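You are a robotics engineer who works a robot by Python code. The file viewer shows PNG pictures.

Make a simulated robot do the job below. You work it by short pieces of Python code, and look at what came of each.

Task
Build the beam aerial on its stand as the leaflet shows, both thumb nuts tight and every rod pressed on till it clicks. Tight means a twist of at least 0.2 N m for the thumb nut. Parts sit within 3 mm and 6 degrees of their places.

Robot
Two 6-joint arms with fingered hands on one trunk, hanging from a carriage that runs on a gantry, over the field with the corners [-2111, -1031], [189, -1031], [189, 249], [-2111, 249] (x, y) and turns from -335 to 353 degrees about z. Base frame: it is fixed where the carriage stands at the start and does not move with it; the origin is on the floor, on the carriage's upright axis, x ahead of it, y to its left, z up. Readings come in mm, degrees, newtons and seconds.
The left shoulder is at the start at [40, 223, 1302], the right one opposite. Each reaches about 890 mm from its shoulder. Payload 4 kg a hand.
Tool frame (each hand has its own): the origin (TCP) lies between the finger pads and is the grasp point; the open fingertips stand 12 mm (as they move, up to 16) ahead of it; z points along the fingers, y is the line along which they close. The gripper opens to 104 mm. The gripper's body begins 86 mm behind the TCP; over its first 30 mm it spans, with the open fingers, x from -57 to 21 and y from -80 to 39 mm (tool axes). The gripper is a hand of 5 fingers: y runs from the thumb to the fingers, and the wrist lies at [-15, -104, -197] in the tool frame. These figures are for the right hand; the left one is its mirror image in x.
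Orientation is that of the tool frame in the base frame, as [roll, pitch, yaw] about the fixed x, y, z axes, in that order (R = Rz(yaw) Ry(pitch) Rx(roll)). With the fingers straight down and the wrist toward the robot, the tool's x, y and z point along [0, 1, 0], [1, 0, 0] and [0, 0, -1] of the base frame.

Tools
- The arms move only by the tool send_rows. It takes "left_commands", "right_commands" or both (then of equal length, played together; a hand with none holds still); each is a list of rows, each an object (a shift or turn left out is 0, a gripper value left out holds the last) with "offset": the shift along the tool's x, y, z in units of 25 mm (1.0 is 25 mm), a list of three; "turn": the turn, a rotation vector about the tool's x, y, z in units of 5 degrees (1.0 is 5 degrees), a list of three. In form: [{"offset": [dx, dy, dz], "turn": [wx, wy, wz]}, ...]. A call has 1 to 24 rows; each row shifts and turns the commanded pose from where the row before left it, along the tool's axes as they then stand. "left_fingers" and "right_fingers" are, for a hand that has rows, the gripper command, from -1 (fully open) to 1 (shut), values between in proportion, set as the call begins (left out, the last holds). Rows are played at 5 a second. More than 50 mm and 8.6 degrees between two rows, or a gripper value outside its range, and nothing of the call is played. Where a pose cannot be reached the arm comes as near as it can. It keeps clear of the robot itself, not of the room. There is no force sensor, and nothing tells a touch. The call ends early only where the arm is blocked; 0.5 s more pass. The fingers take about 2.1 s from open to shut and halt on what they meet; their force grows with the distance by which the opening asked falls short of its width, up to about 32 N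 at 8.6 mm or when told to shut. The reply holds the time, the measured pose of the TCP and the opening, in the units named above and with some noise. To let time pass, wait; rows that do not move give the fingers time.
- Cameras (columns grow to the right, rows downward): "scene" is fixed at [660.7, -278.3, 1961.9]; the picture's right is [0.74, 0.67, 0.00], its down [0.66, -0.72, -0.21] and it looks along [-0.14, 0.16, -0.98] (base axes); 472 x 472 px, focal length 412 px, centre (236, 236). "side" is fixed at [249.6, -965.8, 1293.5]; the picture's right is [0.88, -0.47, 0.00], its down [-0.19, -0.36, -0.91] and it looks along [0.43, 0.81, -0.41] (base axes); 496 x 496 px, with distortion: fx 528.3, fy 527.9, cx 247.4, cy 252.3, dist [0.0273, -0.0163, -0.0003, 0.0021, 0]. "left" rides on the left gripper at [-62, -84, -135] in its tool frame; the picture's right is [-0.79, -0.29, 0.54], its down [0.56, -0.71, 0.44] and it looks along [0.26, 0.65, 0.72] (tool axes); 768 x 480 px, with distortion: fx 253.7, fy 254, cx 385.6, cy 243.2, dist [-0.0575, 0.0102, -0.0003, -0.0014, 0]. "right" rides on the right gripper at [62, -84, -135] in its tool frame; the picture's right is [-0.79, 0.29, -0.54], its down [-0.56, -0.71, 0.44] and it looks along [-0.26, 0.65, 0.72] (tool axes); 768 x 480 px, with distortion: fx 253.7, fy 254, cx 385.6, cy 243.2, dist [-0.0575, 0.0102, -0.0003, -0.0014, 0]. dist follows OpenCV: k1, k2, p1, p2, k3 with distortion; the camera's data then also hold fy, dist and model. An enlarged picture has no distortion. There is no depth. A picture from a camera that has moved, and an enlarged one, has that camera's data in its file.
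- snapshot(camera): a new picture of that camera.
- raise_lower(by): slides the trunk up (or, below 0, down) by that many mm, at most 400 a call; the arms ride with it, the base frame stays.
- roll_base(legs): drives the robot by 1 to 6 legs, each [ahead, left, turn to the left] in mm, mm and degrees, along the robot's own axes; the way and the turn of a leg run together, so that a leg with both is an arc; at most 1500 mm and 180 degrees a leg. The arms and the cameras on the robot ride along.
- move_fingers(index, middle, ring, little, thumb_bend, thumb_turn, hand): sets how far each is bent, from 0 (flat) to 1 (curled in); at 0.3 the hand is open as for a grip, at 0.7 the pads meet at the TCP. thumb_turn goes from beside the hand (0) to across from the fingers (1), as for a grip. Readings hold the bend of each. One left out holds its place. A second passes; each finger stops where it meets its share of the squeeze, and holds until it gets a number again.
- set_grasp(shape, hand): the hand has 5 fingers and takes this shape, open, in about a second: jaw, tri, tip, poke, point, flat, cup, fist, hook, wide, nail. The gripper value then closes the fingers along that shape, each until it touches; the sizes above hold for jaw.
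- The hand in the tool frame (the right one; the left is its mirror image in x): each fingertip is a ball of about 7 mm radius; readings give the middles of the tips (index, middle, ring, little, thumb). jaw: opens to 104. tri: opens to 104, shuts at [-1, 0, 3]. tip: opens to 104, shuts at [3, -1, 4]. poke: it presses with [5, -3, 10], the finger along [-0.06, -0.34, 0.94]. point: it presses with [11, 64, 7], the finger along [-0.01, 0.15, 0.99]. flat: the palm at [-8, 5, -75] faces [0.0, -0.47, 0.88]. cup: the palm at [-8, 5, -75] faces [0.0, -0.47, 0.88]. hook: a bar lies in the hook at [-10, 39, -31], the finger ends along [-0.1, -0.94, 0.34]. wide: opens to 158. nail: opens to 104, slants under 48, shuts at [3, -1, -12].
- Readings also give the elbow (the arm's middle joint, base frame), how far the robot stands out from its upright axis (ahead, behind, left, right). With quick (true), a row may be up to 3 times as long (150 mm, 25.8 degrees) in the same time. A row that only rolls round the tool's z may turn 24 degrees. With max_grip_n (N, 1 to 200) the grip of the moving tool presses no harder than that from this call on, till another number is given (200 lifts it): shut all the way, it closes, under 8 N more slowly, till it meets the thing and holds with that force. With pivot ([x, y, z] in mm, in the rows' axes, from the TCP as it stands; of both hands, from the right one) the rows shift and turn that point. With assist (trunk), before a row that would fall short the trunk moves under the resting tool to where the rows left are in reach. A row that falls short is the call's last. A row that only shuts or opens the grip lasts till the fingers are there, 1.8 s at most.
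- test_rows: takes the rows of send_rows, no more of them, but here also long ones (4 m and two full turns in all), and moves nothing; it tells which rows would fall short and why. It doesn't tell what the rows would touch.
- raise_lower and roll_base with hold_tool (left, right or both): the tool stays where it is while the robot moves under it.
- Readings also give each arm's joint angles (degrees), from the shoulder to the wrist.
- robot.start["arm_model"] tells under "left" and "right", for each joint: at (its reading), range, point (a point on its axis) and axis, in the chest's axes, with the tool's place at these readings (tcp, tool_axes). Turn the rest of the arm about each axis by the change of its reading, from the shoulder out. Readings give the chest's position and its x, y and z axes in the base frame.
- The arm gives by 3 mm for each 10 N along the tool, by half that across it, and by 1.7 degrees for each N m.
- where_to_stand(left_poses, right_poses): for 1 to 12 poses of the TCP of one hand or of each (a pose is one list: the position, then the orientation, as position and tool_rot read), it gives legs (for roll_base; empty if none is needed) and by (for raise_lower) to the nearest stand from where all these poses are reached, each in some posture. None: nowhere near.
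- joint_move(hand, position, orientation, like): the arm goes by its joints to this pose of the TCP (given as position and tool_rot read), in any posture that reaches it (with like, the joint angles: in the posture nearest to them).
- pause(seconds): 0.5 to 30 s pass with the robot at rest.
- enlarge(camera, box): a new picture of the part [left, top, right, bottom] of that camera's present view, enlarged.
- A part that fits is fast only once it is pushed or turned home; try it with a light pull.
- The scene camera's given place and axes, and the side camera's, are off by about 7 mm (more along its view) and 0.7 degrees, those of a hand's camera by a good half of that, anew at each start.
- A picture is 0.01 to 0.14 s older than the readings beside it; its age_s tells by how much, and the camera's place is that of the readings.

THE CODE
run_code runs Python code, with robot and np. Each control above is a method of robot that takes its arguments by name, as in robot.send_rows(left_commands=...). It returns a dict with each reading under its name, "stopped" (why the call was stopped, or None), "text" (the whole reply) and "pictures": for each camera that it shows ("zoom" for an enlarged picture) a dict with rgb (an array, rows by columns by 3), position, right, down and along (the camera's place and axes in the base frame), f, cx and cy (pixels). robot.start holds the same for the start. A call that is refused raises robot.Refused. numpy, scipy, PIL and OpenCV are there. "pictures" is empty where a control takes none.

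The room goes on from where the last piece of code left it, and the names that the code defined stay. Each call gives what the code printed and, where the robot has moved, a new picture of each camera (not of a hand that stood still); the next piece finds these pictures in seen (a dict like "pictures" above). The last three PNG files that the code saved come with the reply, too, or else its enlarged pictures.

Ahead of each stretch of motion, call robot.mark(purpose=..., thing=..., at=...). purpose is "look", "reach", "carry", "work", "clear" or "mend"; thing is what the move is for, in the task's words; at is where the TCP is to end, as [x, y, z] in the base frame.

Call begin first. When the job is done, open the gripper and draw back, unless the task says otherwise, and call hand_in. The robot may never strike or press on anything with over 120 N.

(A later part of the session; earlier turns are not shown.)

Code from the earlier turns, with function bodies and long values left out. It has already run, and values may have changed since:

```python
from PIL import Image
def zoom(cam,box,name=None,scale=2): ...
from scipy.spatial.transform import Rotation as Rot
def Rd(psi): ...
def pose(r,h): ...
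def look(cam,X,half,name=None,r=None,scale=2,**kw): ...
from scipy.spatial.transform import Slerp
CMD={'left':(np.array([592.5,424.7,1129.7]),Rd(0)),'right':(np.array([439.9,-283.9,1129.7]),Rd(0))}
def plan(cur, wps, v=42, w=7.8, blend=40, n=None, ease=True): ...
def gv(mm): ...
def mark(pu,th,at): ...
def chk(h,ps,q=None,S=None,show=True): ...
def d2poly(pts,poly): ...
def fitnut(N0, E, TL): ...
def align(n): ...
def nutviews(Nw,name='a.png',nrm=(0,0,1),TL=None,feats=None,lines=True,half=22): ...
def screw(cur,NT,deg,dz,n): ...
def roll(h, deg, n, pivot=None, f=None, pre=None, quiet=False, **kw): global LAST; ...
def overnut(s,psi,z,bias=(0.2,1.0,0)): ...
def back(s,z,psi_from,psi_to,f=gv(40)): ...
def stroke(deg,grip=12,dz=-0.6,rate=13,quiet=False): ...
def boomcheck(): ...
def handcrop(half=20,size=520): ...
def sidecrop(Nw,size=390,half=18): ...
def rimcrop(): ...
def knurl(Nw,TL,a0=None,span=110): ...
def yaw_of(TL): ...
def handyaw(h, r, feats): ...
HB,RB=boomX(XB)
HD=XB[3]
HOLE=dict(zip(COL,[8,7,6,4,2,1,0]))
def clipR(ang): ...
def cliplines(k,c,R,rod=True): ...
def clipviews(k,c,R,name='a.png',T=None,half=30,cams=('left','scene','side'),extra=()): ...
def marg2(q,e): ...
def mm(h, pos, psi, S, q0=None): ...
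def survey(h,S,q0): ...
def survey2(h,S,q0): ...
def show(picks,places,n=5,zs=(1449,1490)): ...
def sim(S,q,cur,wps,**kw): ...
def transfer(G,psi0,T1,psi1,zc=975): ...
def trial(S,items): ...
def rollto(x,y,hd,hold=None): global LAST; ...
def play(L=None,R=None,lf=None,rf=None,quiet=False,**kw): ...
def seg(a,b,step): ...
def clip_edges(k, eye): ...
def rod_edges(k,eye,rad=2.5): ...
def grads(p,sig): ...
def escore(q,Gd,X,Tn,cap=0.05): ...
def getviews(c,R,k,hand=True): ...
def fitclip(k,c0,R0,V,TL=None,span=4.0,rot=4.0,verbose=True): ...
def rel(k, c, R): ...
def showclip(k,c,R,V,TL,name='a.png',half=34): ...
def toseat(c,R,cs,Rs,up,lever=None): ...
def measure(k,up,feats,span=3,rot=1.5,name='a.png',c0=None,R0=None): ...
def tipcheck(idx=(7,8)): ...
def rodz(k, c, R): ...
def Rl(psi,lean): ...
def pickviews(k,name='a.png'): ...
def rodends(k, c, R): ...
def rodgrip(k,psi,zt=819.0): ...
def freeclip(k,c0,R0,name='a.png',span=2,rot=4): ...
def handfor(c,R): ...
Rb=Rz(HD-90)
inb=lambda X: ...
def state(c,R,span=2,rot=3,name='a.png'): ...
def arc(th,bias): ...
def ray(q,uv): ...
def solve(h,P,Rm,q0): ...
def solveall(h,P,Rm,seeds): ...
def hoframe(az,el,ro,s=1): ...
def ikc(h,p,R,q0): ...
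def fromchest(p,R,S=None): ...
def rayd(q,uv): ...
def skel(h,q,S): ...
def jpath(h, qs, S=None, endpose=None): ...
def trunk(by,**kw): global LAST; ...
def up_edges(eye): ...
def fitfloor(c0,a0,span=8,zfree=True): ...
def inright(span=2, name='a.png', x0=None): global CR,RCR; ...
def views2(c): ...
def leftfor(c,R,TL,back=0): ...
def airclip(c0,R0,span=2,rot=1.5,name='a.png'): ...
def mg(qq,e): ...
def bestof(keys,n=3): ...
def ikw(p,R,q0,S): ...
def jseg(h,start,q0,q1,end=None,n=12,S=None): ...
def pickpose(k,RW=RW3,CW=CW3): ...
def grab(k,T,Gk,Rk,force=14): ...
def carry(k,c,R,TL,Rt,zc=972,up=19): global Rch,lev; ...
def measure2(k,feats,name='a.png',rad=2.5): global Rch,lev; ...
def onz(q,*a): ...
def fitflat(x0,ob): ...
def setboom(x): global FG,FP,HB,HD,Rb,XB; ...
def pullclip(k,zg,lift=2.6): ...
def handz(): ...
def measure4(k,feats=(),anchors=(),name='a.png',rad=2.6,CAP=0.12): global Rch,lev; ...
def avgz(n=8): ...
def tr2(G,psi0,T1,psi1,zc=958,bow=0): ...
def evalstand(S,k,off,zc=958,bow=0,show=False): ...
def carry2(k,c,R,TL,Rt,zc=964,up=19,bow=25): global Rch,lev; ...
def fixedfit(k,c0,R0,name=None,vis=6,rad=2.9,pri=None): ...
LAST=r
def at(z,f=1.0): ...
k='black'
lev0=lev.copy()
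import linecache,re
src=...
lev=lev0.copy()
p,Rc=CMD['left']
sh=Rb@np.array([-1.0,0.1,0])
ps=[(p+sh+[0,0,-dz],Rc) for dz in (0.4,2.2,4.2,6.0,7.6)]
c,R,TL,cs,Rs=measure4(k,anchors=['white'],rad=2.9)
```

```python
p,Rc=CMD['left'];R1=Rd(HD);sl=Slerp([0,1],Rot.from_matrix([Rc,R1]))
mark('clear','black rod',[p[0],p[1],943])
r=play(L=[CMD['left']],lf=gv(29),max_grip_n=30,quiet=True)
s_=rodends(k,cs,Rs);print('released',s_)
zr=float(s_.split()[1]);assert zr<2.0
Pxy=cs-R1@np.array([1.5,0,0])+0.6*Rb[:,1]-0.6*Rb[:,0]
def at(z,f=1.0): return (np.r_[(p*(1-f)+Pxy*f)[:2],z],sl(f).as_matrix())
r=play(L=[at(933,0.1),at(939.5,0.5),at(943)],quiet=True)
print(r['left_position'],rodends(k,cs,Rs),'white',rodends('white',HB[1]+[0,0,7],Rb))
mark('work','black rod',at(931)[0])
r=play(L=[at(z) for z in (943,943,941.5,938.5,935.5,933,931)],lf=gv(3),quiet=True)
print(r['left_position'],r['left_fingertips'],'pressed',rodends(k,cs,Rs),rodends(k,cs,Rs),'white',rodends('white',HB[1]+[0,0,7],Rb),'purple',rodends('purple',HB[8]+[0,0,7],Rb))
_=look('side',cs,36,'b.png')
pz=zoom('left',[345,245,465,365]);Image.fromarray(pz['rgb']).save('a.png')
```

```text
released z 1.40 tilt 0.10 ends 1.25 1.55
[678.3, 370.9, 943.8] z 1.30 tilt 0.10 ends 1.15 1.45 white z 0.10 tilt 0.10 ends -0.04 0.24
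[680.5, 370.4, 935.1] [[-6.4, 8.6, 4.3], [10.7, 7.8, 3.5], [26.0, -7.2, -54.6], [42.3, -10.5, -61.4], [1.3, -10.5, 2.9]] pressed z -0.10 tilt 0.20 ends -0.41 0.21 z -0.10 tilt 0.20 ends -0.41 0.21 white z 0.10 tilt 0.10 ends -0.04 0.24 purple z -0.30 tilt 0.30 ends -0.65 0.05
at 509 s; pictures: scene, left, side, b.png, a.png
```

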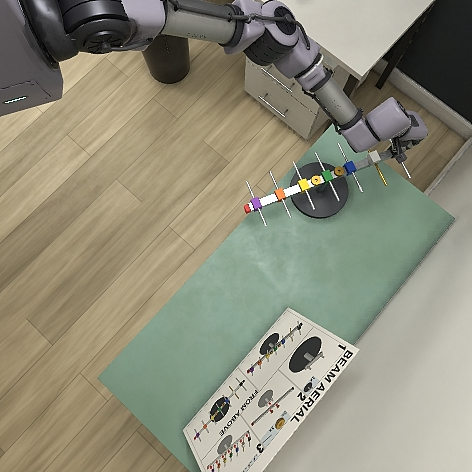

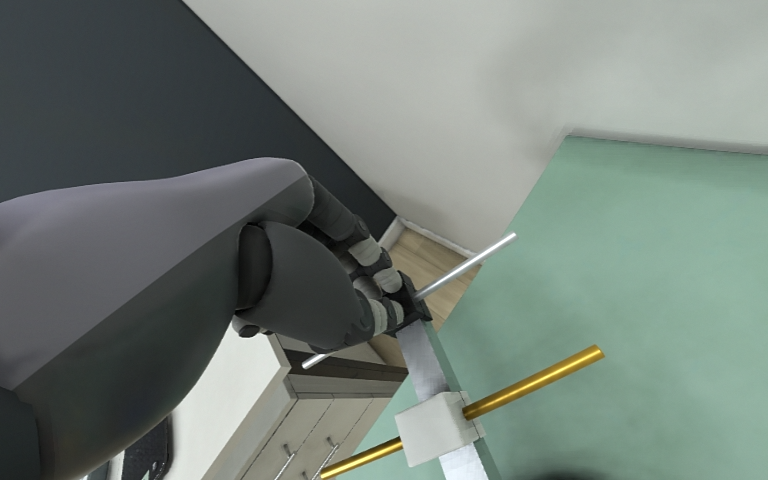

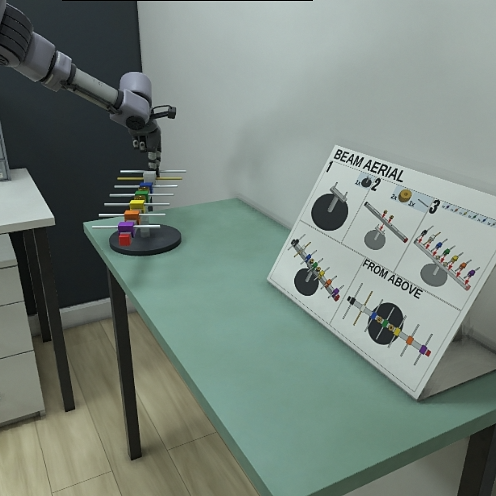

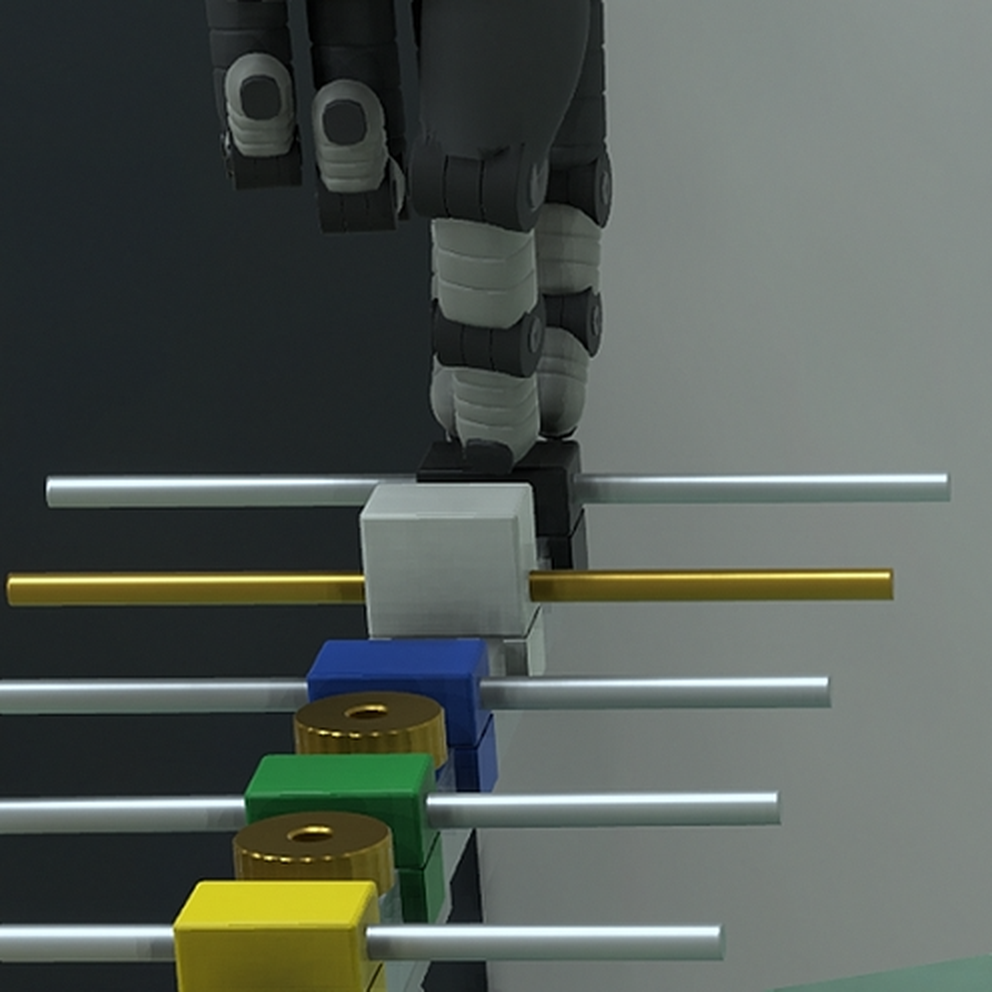

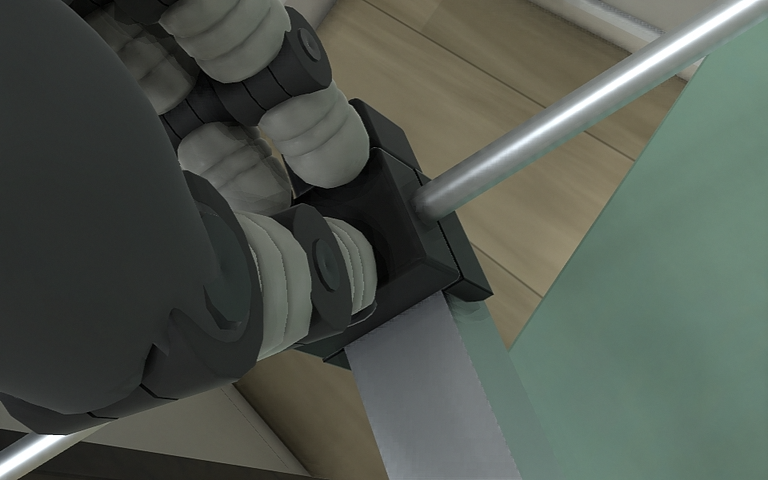

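```python
p,Rc=CMD['left'];ex=Rc[:,0].copy();ex[2]=0
dv=33.5*ex
ps=[(np.r_[p[:2],936.5],Rc),(np.r_[p[:2],942],Rc)]+[(np.r_[(p+f*dv)[:2],z],Rc) for f,z in ((0.35,943),(0.75,942),(1,938),(1,931),(1,924),(1,919.7))]
Q,E=chk('left',ps);assert max(E)<1
mark('reach','black rod',ps[-1][0])
r=play(L=ps,lf=gv(21),quiet=True)
T=pose(LAST,'left');t=T[0]+np.array(LAST['left_fingertips'])@T[1].T
print(T[0],[(Rb.T@(t[i]-cs)).round(1) for i in (0,1,4)],rodends(k,cs,Rs))
p_=look('side',cs+20*ex,40,'b.png')
pz=zoom('left',[315,215,475,375]);Image.fromarray(pz['rgb']).save('a.png')
```

```text
left 8 rows; max err 0.0 min margin [ 37.  81.  53. 133.  67.  76.] min|J6| 43.0 max step 5.0 end [-22.  58.  56.  28. -43.  91.]
[648.8 385.  918.9] [array([-25.3,  20.1,  -1.7]), array([-42.7,  20.2,  -1.6]), array([-32.9, -15.8,  -0.7])] z 0.00 tilt 0.10 ends -0.15 0.15
at 512 s; pictures: scene, left, side, b.png, a.png
```

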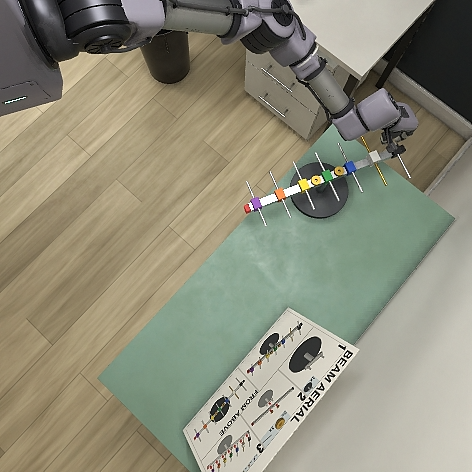

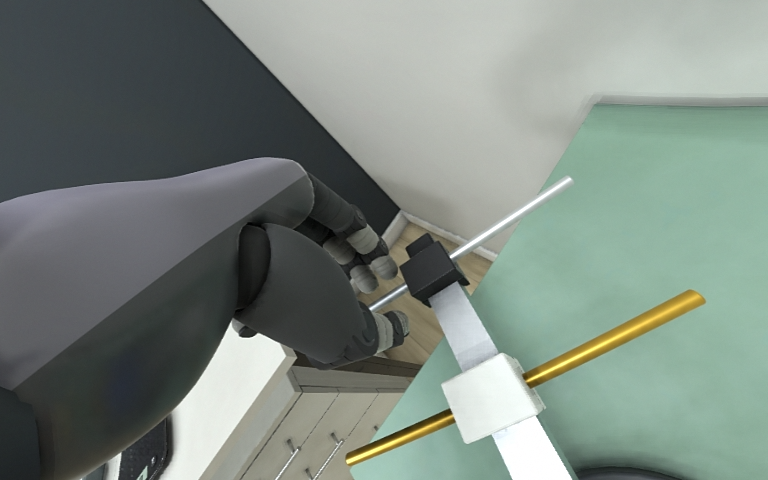

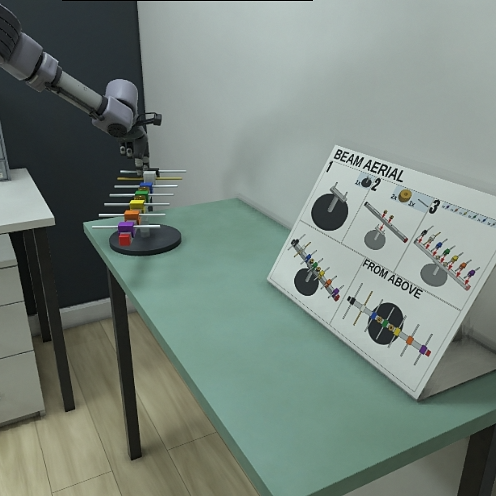

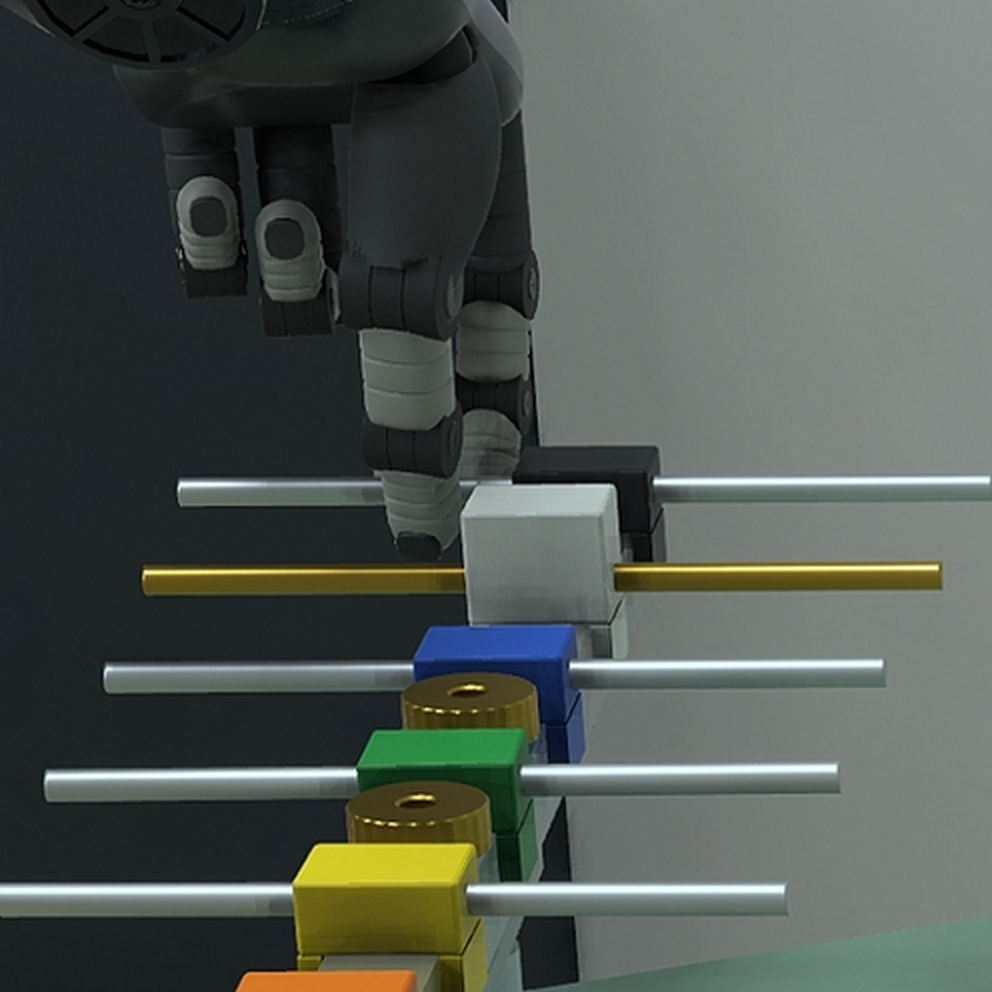

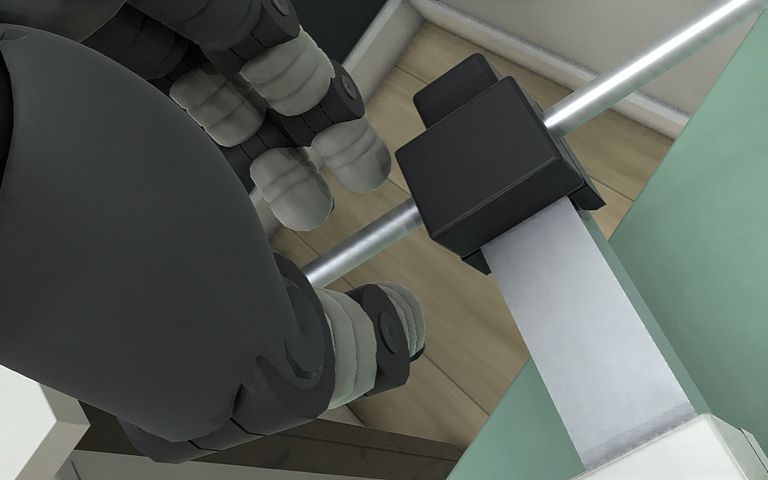

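```python
p,Rc=CMD['left'];p=p+[0,0,1.2]-1.1*Rb[:,1]
mark('work','black rod',p+[0,0,2.1])
r=play(L=[(p,Rc)]*5,lf=1,max_grip_n=7.5,quiet=True)
z0=avgz();print('closed',LAST['left_finger_gap'],LAST['left_position'],rodends(k,cs,Rs))
r=play(L=[(p+[0,0,d],Rc) for d in (0.7,1.4,2.1)],quiet=True)
z1=avgz();print('hand rose',z1-z0,LAST['left_position'],CMD['left'][0],LAST['left_finger_gap'],rodends(k,cs,Rs),rodends(k,cs,Rs))
_=look('side',cs+20*ex,40,'b.png')
pz=zoom('left',[315,215,475,375]);Image.fromarray(pz['rgb']).save('a.png')
```

```text
closed 3.6 [648.2, 384.8, 920.4] z 0.00 tilt 0.10 ends -0.15 0.15
hand rose [-0.7 -0.9  0.3] [648.9, 384.1, 921.2] [647.25 382.53 923.  ] 2.6 z 0.00 tilt 0.10 ends -0.15 0.15 z 0.00 tilt 0.10 ends -0.15 0.15
at 514 s; pictures: scene, left, side, b.png, a.png
```

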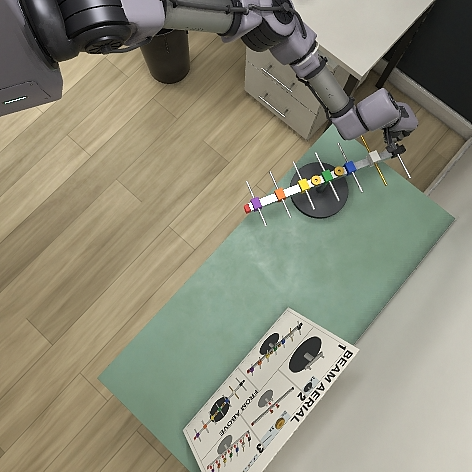

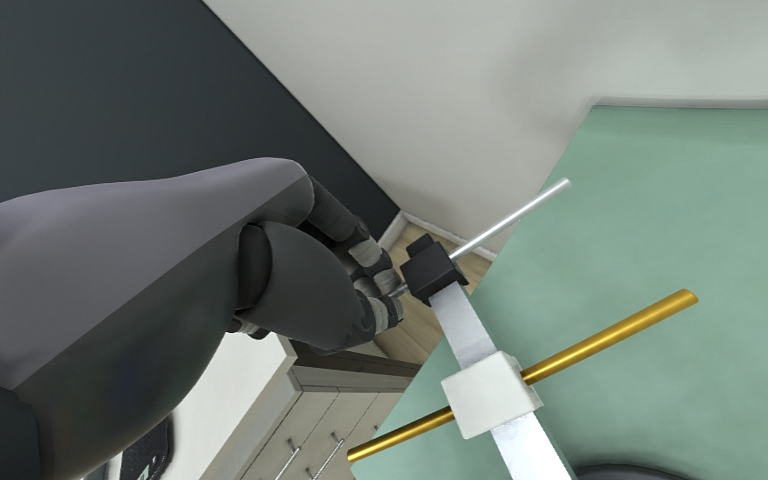

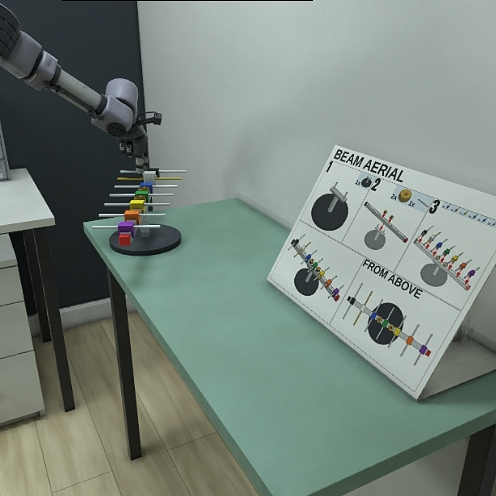

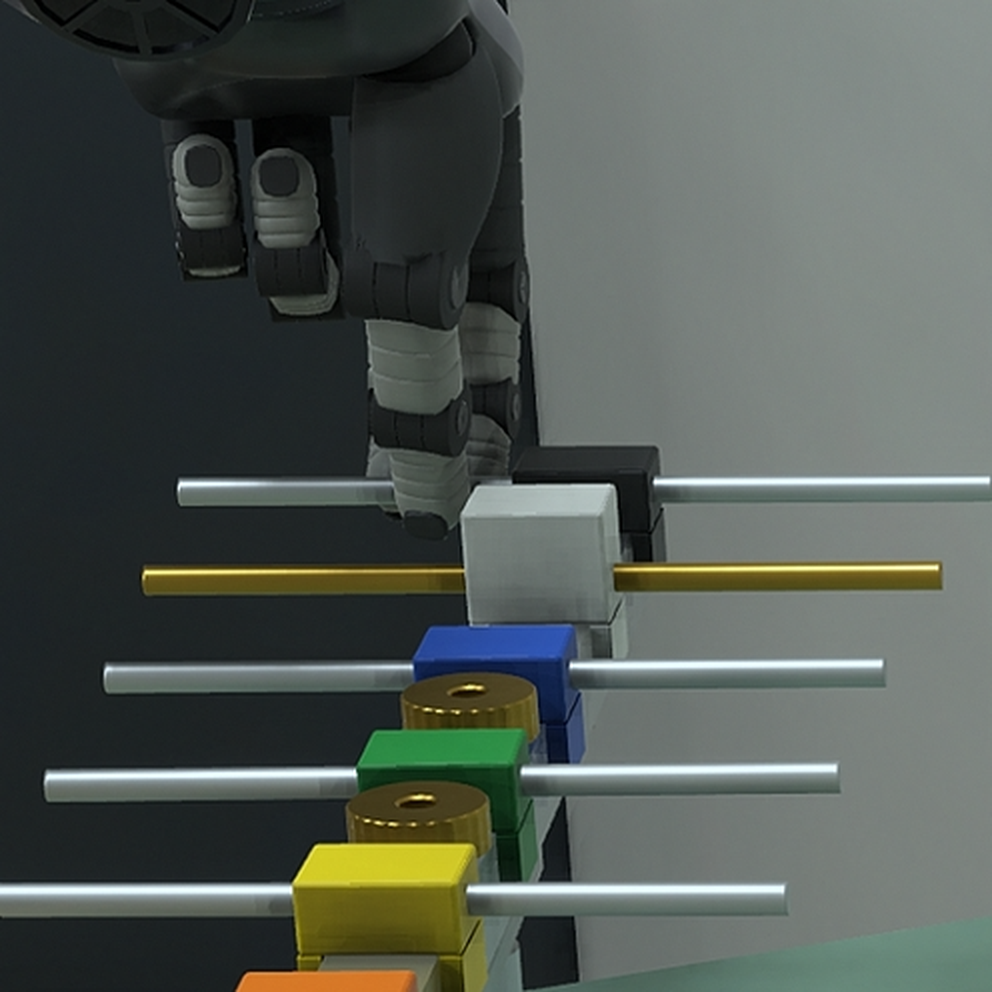

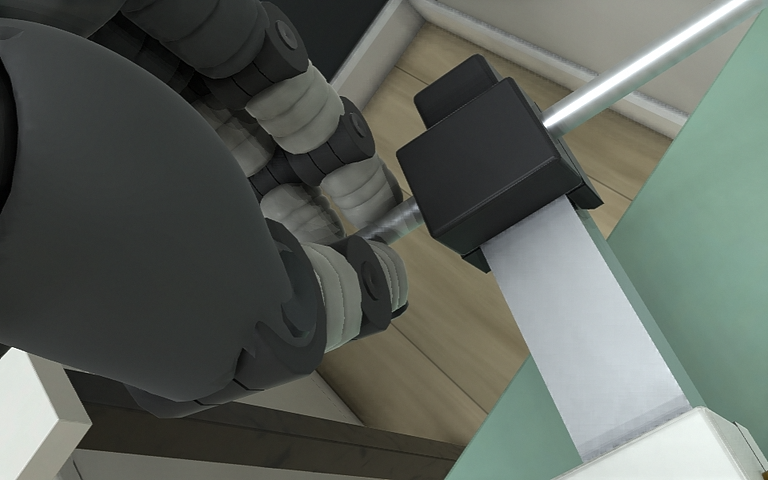

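```python
p,Rc=CMD['left']
for tgt,psi in[((600,400,1060),HD),((560,380,1060),HD+15),((620,370,1070),HD),((640,380,1080),HD),((560,400,1050),HD+25),((600,360,1070),HD+20)]:
    ps=plan((p,Rc),[(np.r_[p[:2],965],Rc),(np.array(tgt,float),Rd(psi))],v=[16,32],blend=20)
    print(tgt,round(psi),end=' ');Q,E=chk('left',ps)
```

```text
(600, 400, 1060) 64 left 8 rows; max err 399.8 min margin [ 0. 50. 33. 96. 61. 42.] min|J6| 28.0 max step 27.0 end [-66.  97. 111.  68. -34. 117.]
(560, 380, 1060) 79 left 8 rows; max err 352.0 min margin [  0.  53.  27. 100.  46.  35.] min|J6| 39.0 max step 26.0 end [-52.  78. 117.  61. -69. 133.]
(620, 370, 1070) 64 left 8 rows; max err 362.6 min margin [ 0. 46. 33. 98. 57. 44.] min|J6| 30.0 max step 27.0 end [-66. 101. 111.  66. -38. 128.]
(640, 380, 1080) 64 left 8 rows; max err 316.1 min margin [  0.  50.  39. 101.  57.  50.] min|J6| 32.0 max step 21.0 end [-49.  81. 105.  59. -58. 114.]
(560, 400, 1050) 89 left 8 rows; max err 278.5 min margin [  0.  55.  38. 100.  41.  30.] min|J6| 36.0 max step 25.0 end [-49.  74. 106.  57. -74. 136.]
(600, 360, 1070) 84 left 8 rows; max err 255.7 min margin [ 0. 52. 36. 98. 41. 26.] min|J6| 31.0 max step 28.0 end [-61.  95. 108.  66. -61. 146.]
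at 514 s; pictures: none, as the robot has not moved
```

```python
print(LAST['trunk travel left (down, up)'])
ps=plan((p,Rc),[(np.r_[p[:2],960],Rc)],v=14);Q,E=chk('left',ps);assert max(E)<1
mark('clear','black rod',[p[0],p[1],1120])
r=play(L=[CMD['left']],lf=gv(24),max_grip_n=30,quiet=True)
r=play(L=ps,quiet=True)
print('black',rodends('black',cs,Rs))
r=trunk(160)
r=play(L=[CMD['left']],lf=-1,quiet=True)
print(r['left_finger_gap'],r['right_finger_gap'],r['left_position'])
_=look('side',HB[4],70,'a.png');_=look('scene',HB[4],105,'b.png')
```

```text
[-622.0, 178.0]
left 4 rows; max err 0.0 min margin [ 27.  78.  57. 129.  72.  69.] min|J6| 42.0 max step 5.0 end [-39.  69.  67.  35. -42. 103.]
black z 0.00 tilt 0.10 ends -0.15 0.15
stopped None [[  69.7 -251.7  -29.9 1607.5]] [647.5, 384.5, 1119.5] [399.6, -610.6, 1507.9]  [0.4985, 0.8669, 0.0], [0.0, 0.0, 1.0]]
97.3 33.8 [647.5, 384.5, 1119.5]
at 526 s; pictures: scene, right, left, side, a.png, b.png
```

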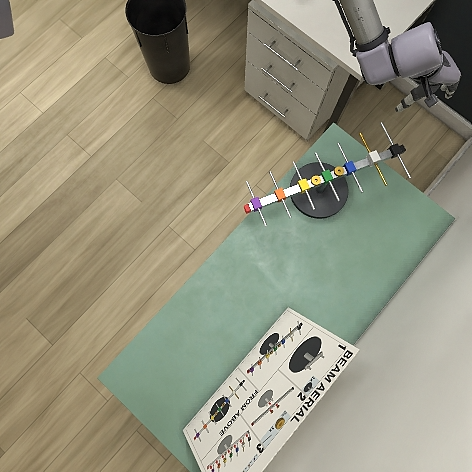

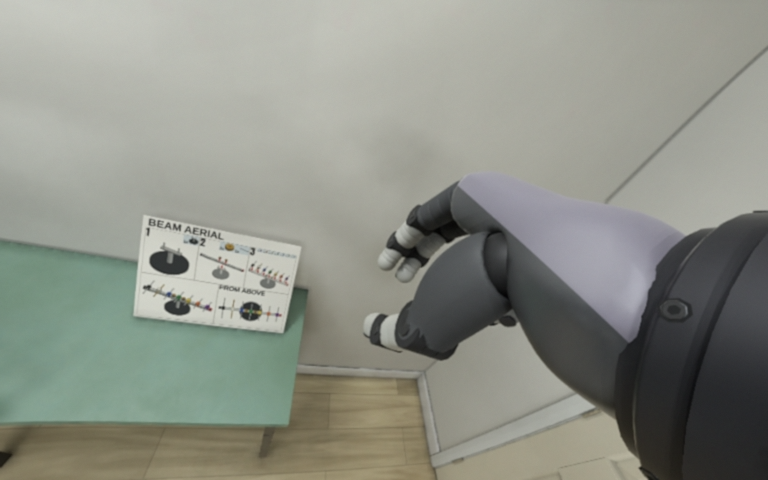

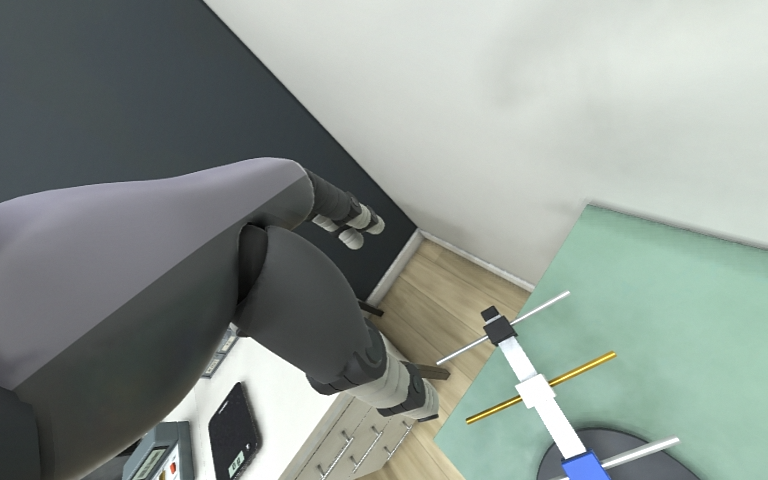

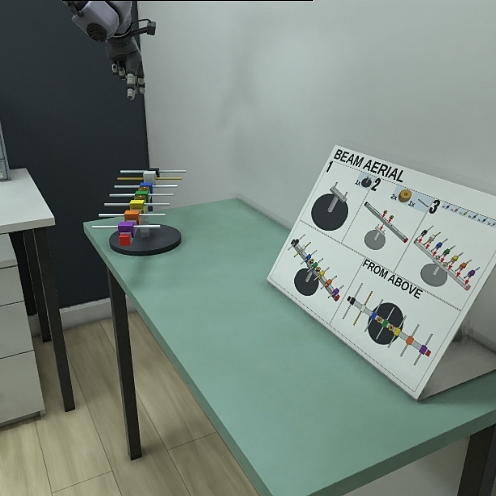

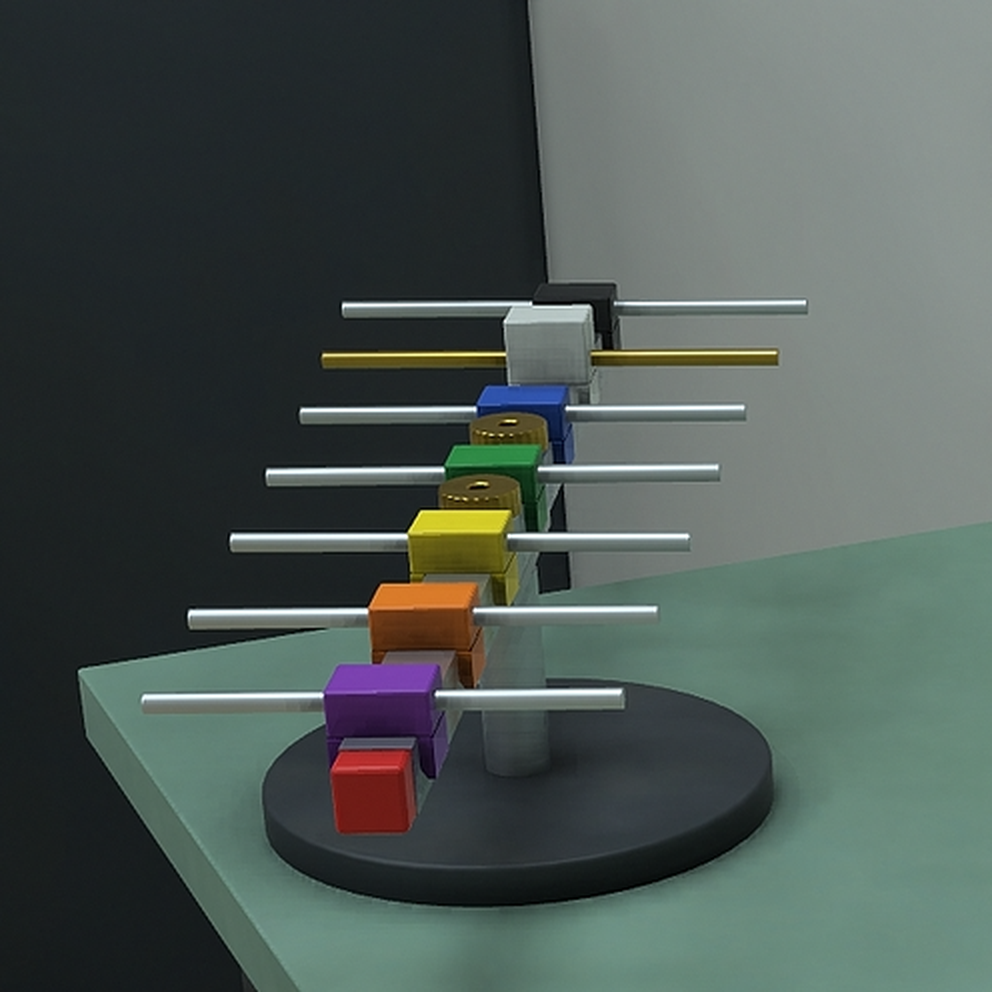

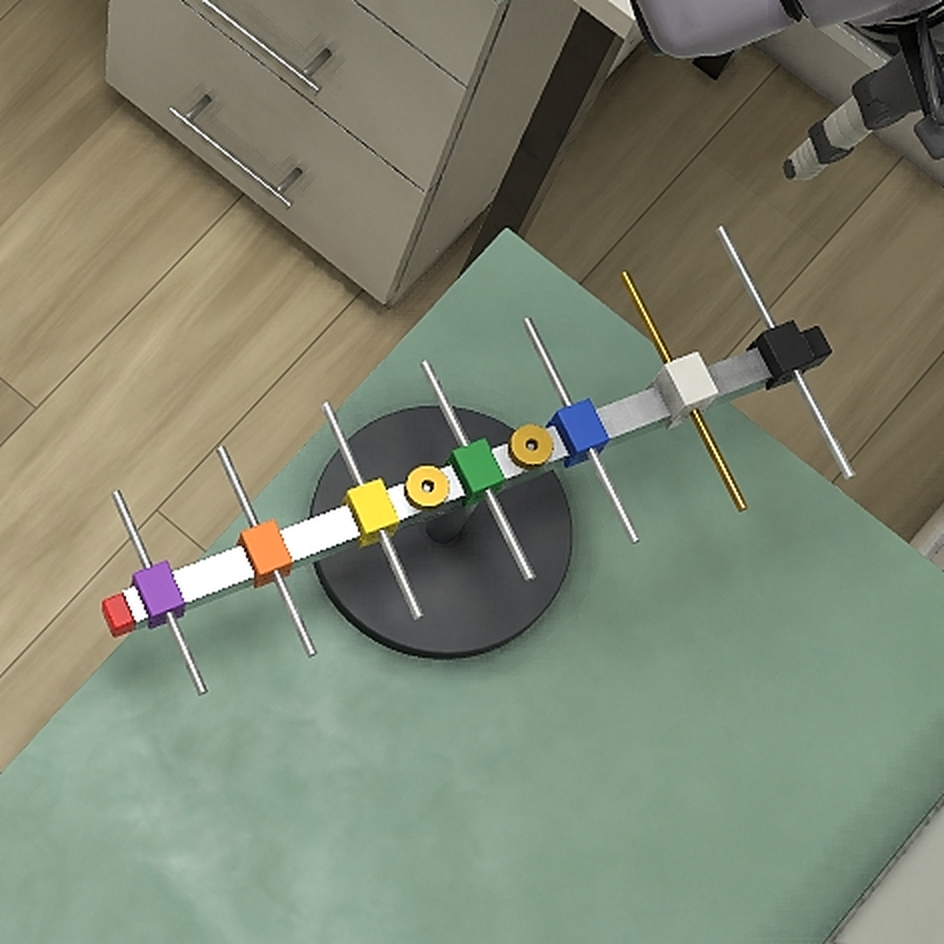

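```python
import io,contextlib
for kk in ['black','white','blue','green','yellow','orange','purple']:
    b=io.StringIO()
    with contextlib.redirect_stdout(b): fixedfit(kk,HB[HOLE[kk]]+[0,0,7],Rb,vis=None)
    print(b.getvalue().strip().split('\n')[-1],'|',rodends(kk,HB[HOLE[kk]]+[0,0,7],Rb))
pz=zoom('side',[255,135,496,405]);Image.fromarray(pz['rgb']).resize((964,1080),Image.LANCZOS).save('a.png')
pz=zoom('scene',[180,365,270,455]);Image.fromarray(pz['rgb']).resize((900,900),Image.LANCZOS).save('b.png')
_=look('side',HB[4]+[0,0,0],22,'c.png')
```

```text
black 221.5 origin [-0.02  0.34 -0.12] peg [-0.05  0.05] turn [-1.13  0.12  0.16] | z -0.10 tilt -0.20 ends 0.21 -0.41
white 280.3 origin [-0.22  0.06  0.24] peg [-0.17  0.28] turn [ 0.83 -0.2  -0.11] | z 0.20 tilt 0.10 ends 0.06 0.34
blue 223.8 origin [ 0.01  0.12 -0.06] peg [-0.01  0.06] turn [-0.22  0.08  0.07] | z 0.00 tilt -0.10 ends 0.13 -0.13
green 246.0 origin [-0.18  0.03  0.02] peg [-0.2   0.18] turn [0.6  0.05 0.71] | z -0.10 tilt 0.10 ends -0.23 0.03
yellow 247.0 origin [-0.23  0.04  0.09] peg [-0.25  0.28] turn [ 0.94  0.08 -1.02] | z -0.10 tilt -0.50 ends 0.53 -0.73
orange 232.1 origin [-0.08 -0.03  0.08] peg [-0.07  0.03] turn [ 0.26 -0.03  0.05] | z -0.20 tilt -0.20 ends 0.04 -0.44
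purple 207.4 origin [-0.07  0.02 -0.23] peg [-0.01 -0.13] turn [-0.6  -0.24  0.26] | z -0.40 tilt 0.40 ends -0.86 0.06
at 566 s; pictures: a.png, b.png, c.png
```

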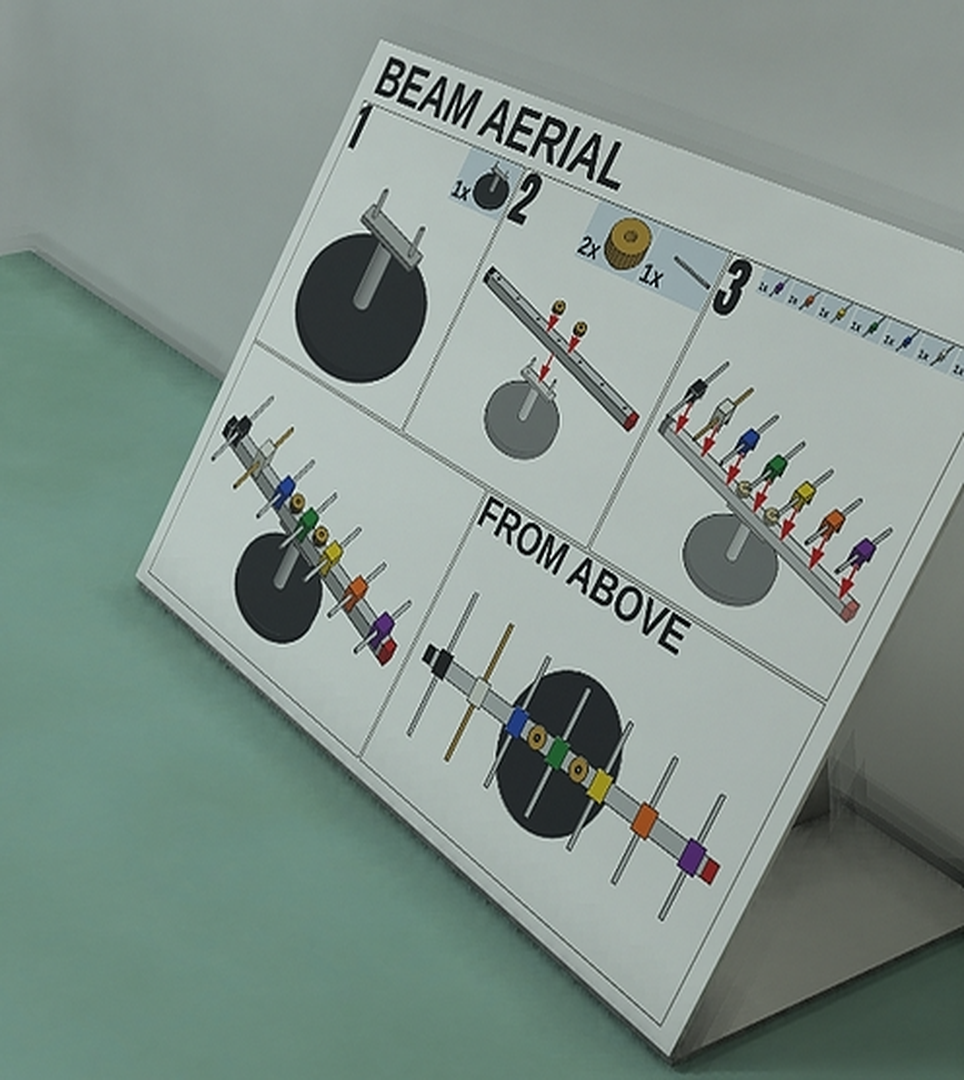

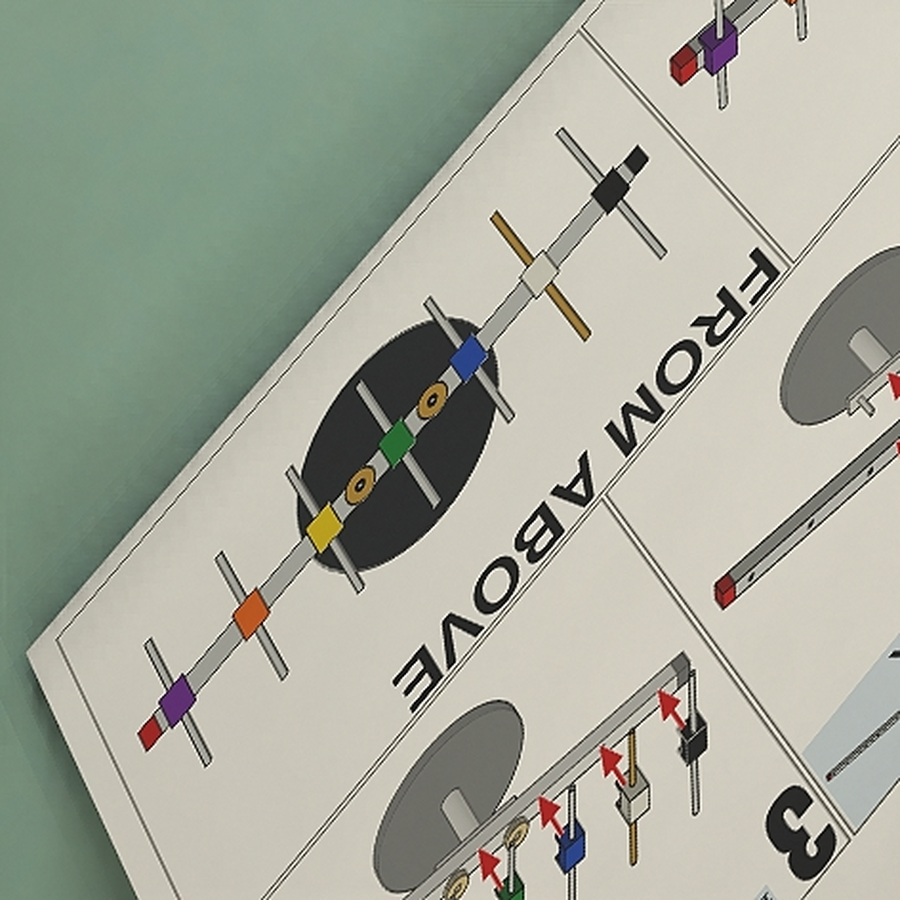

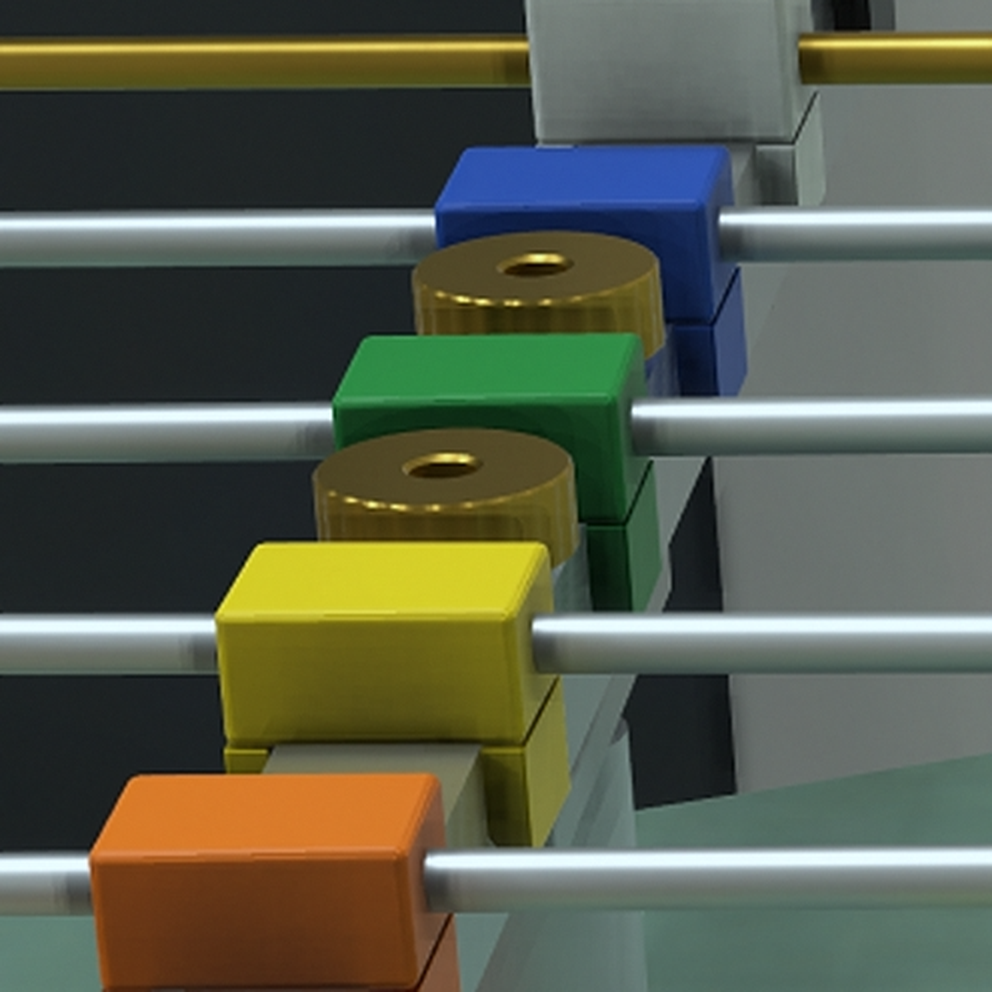

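Request:
hand_in()

```text
Handed in.
```

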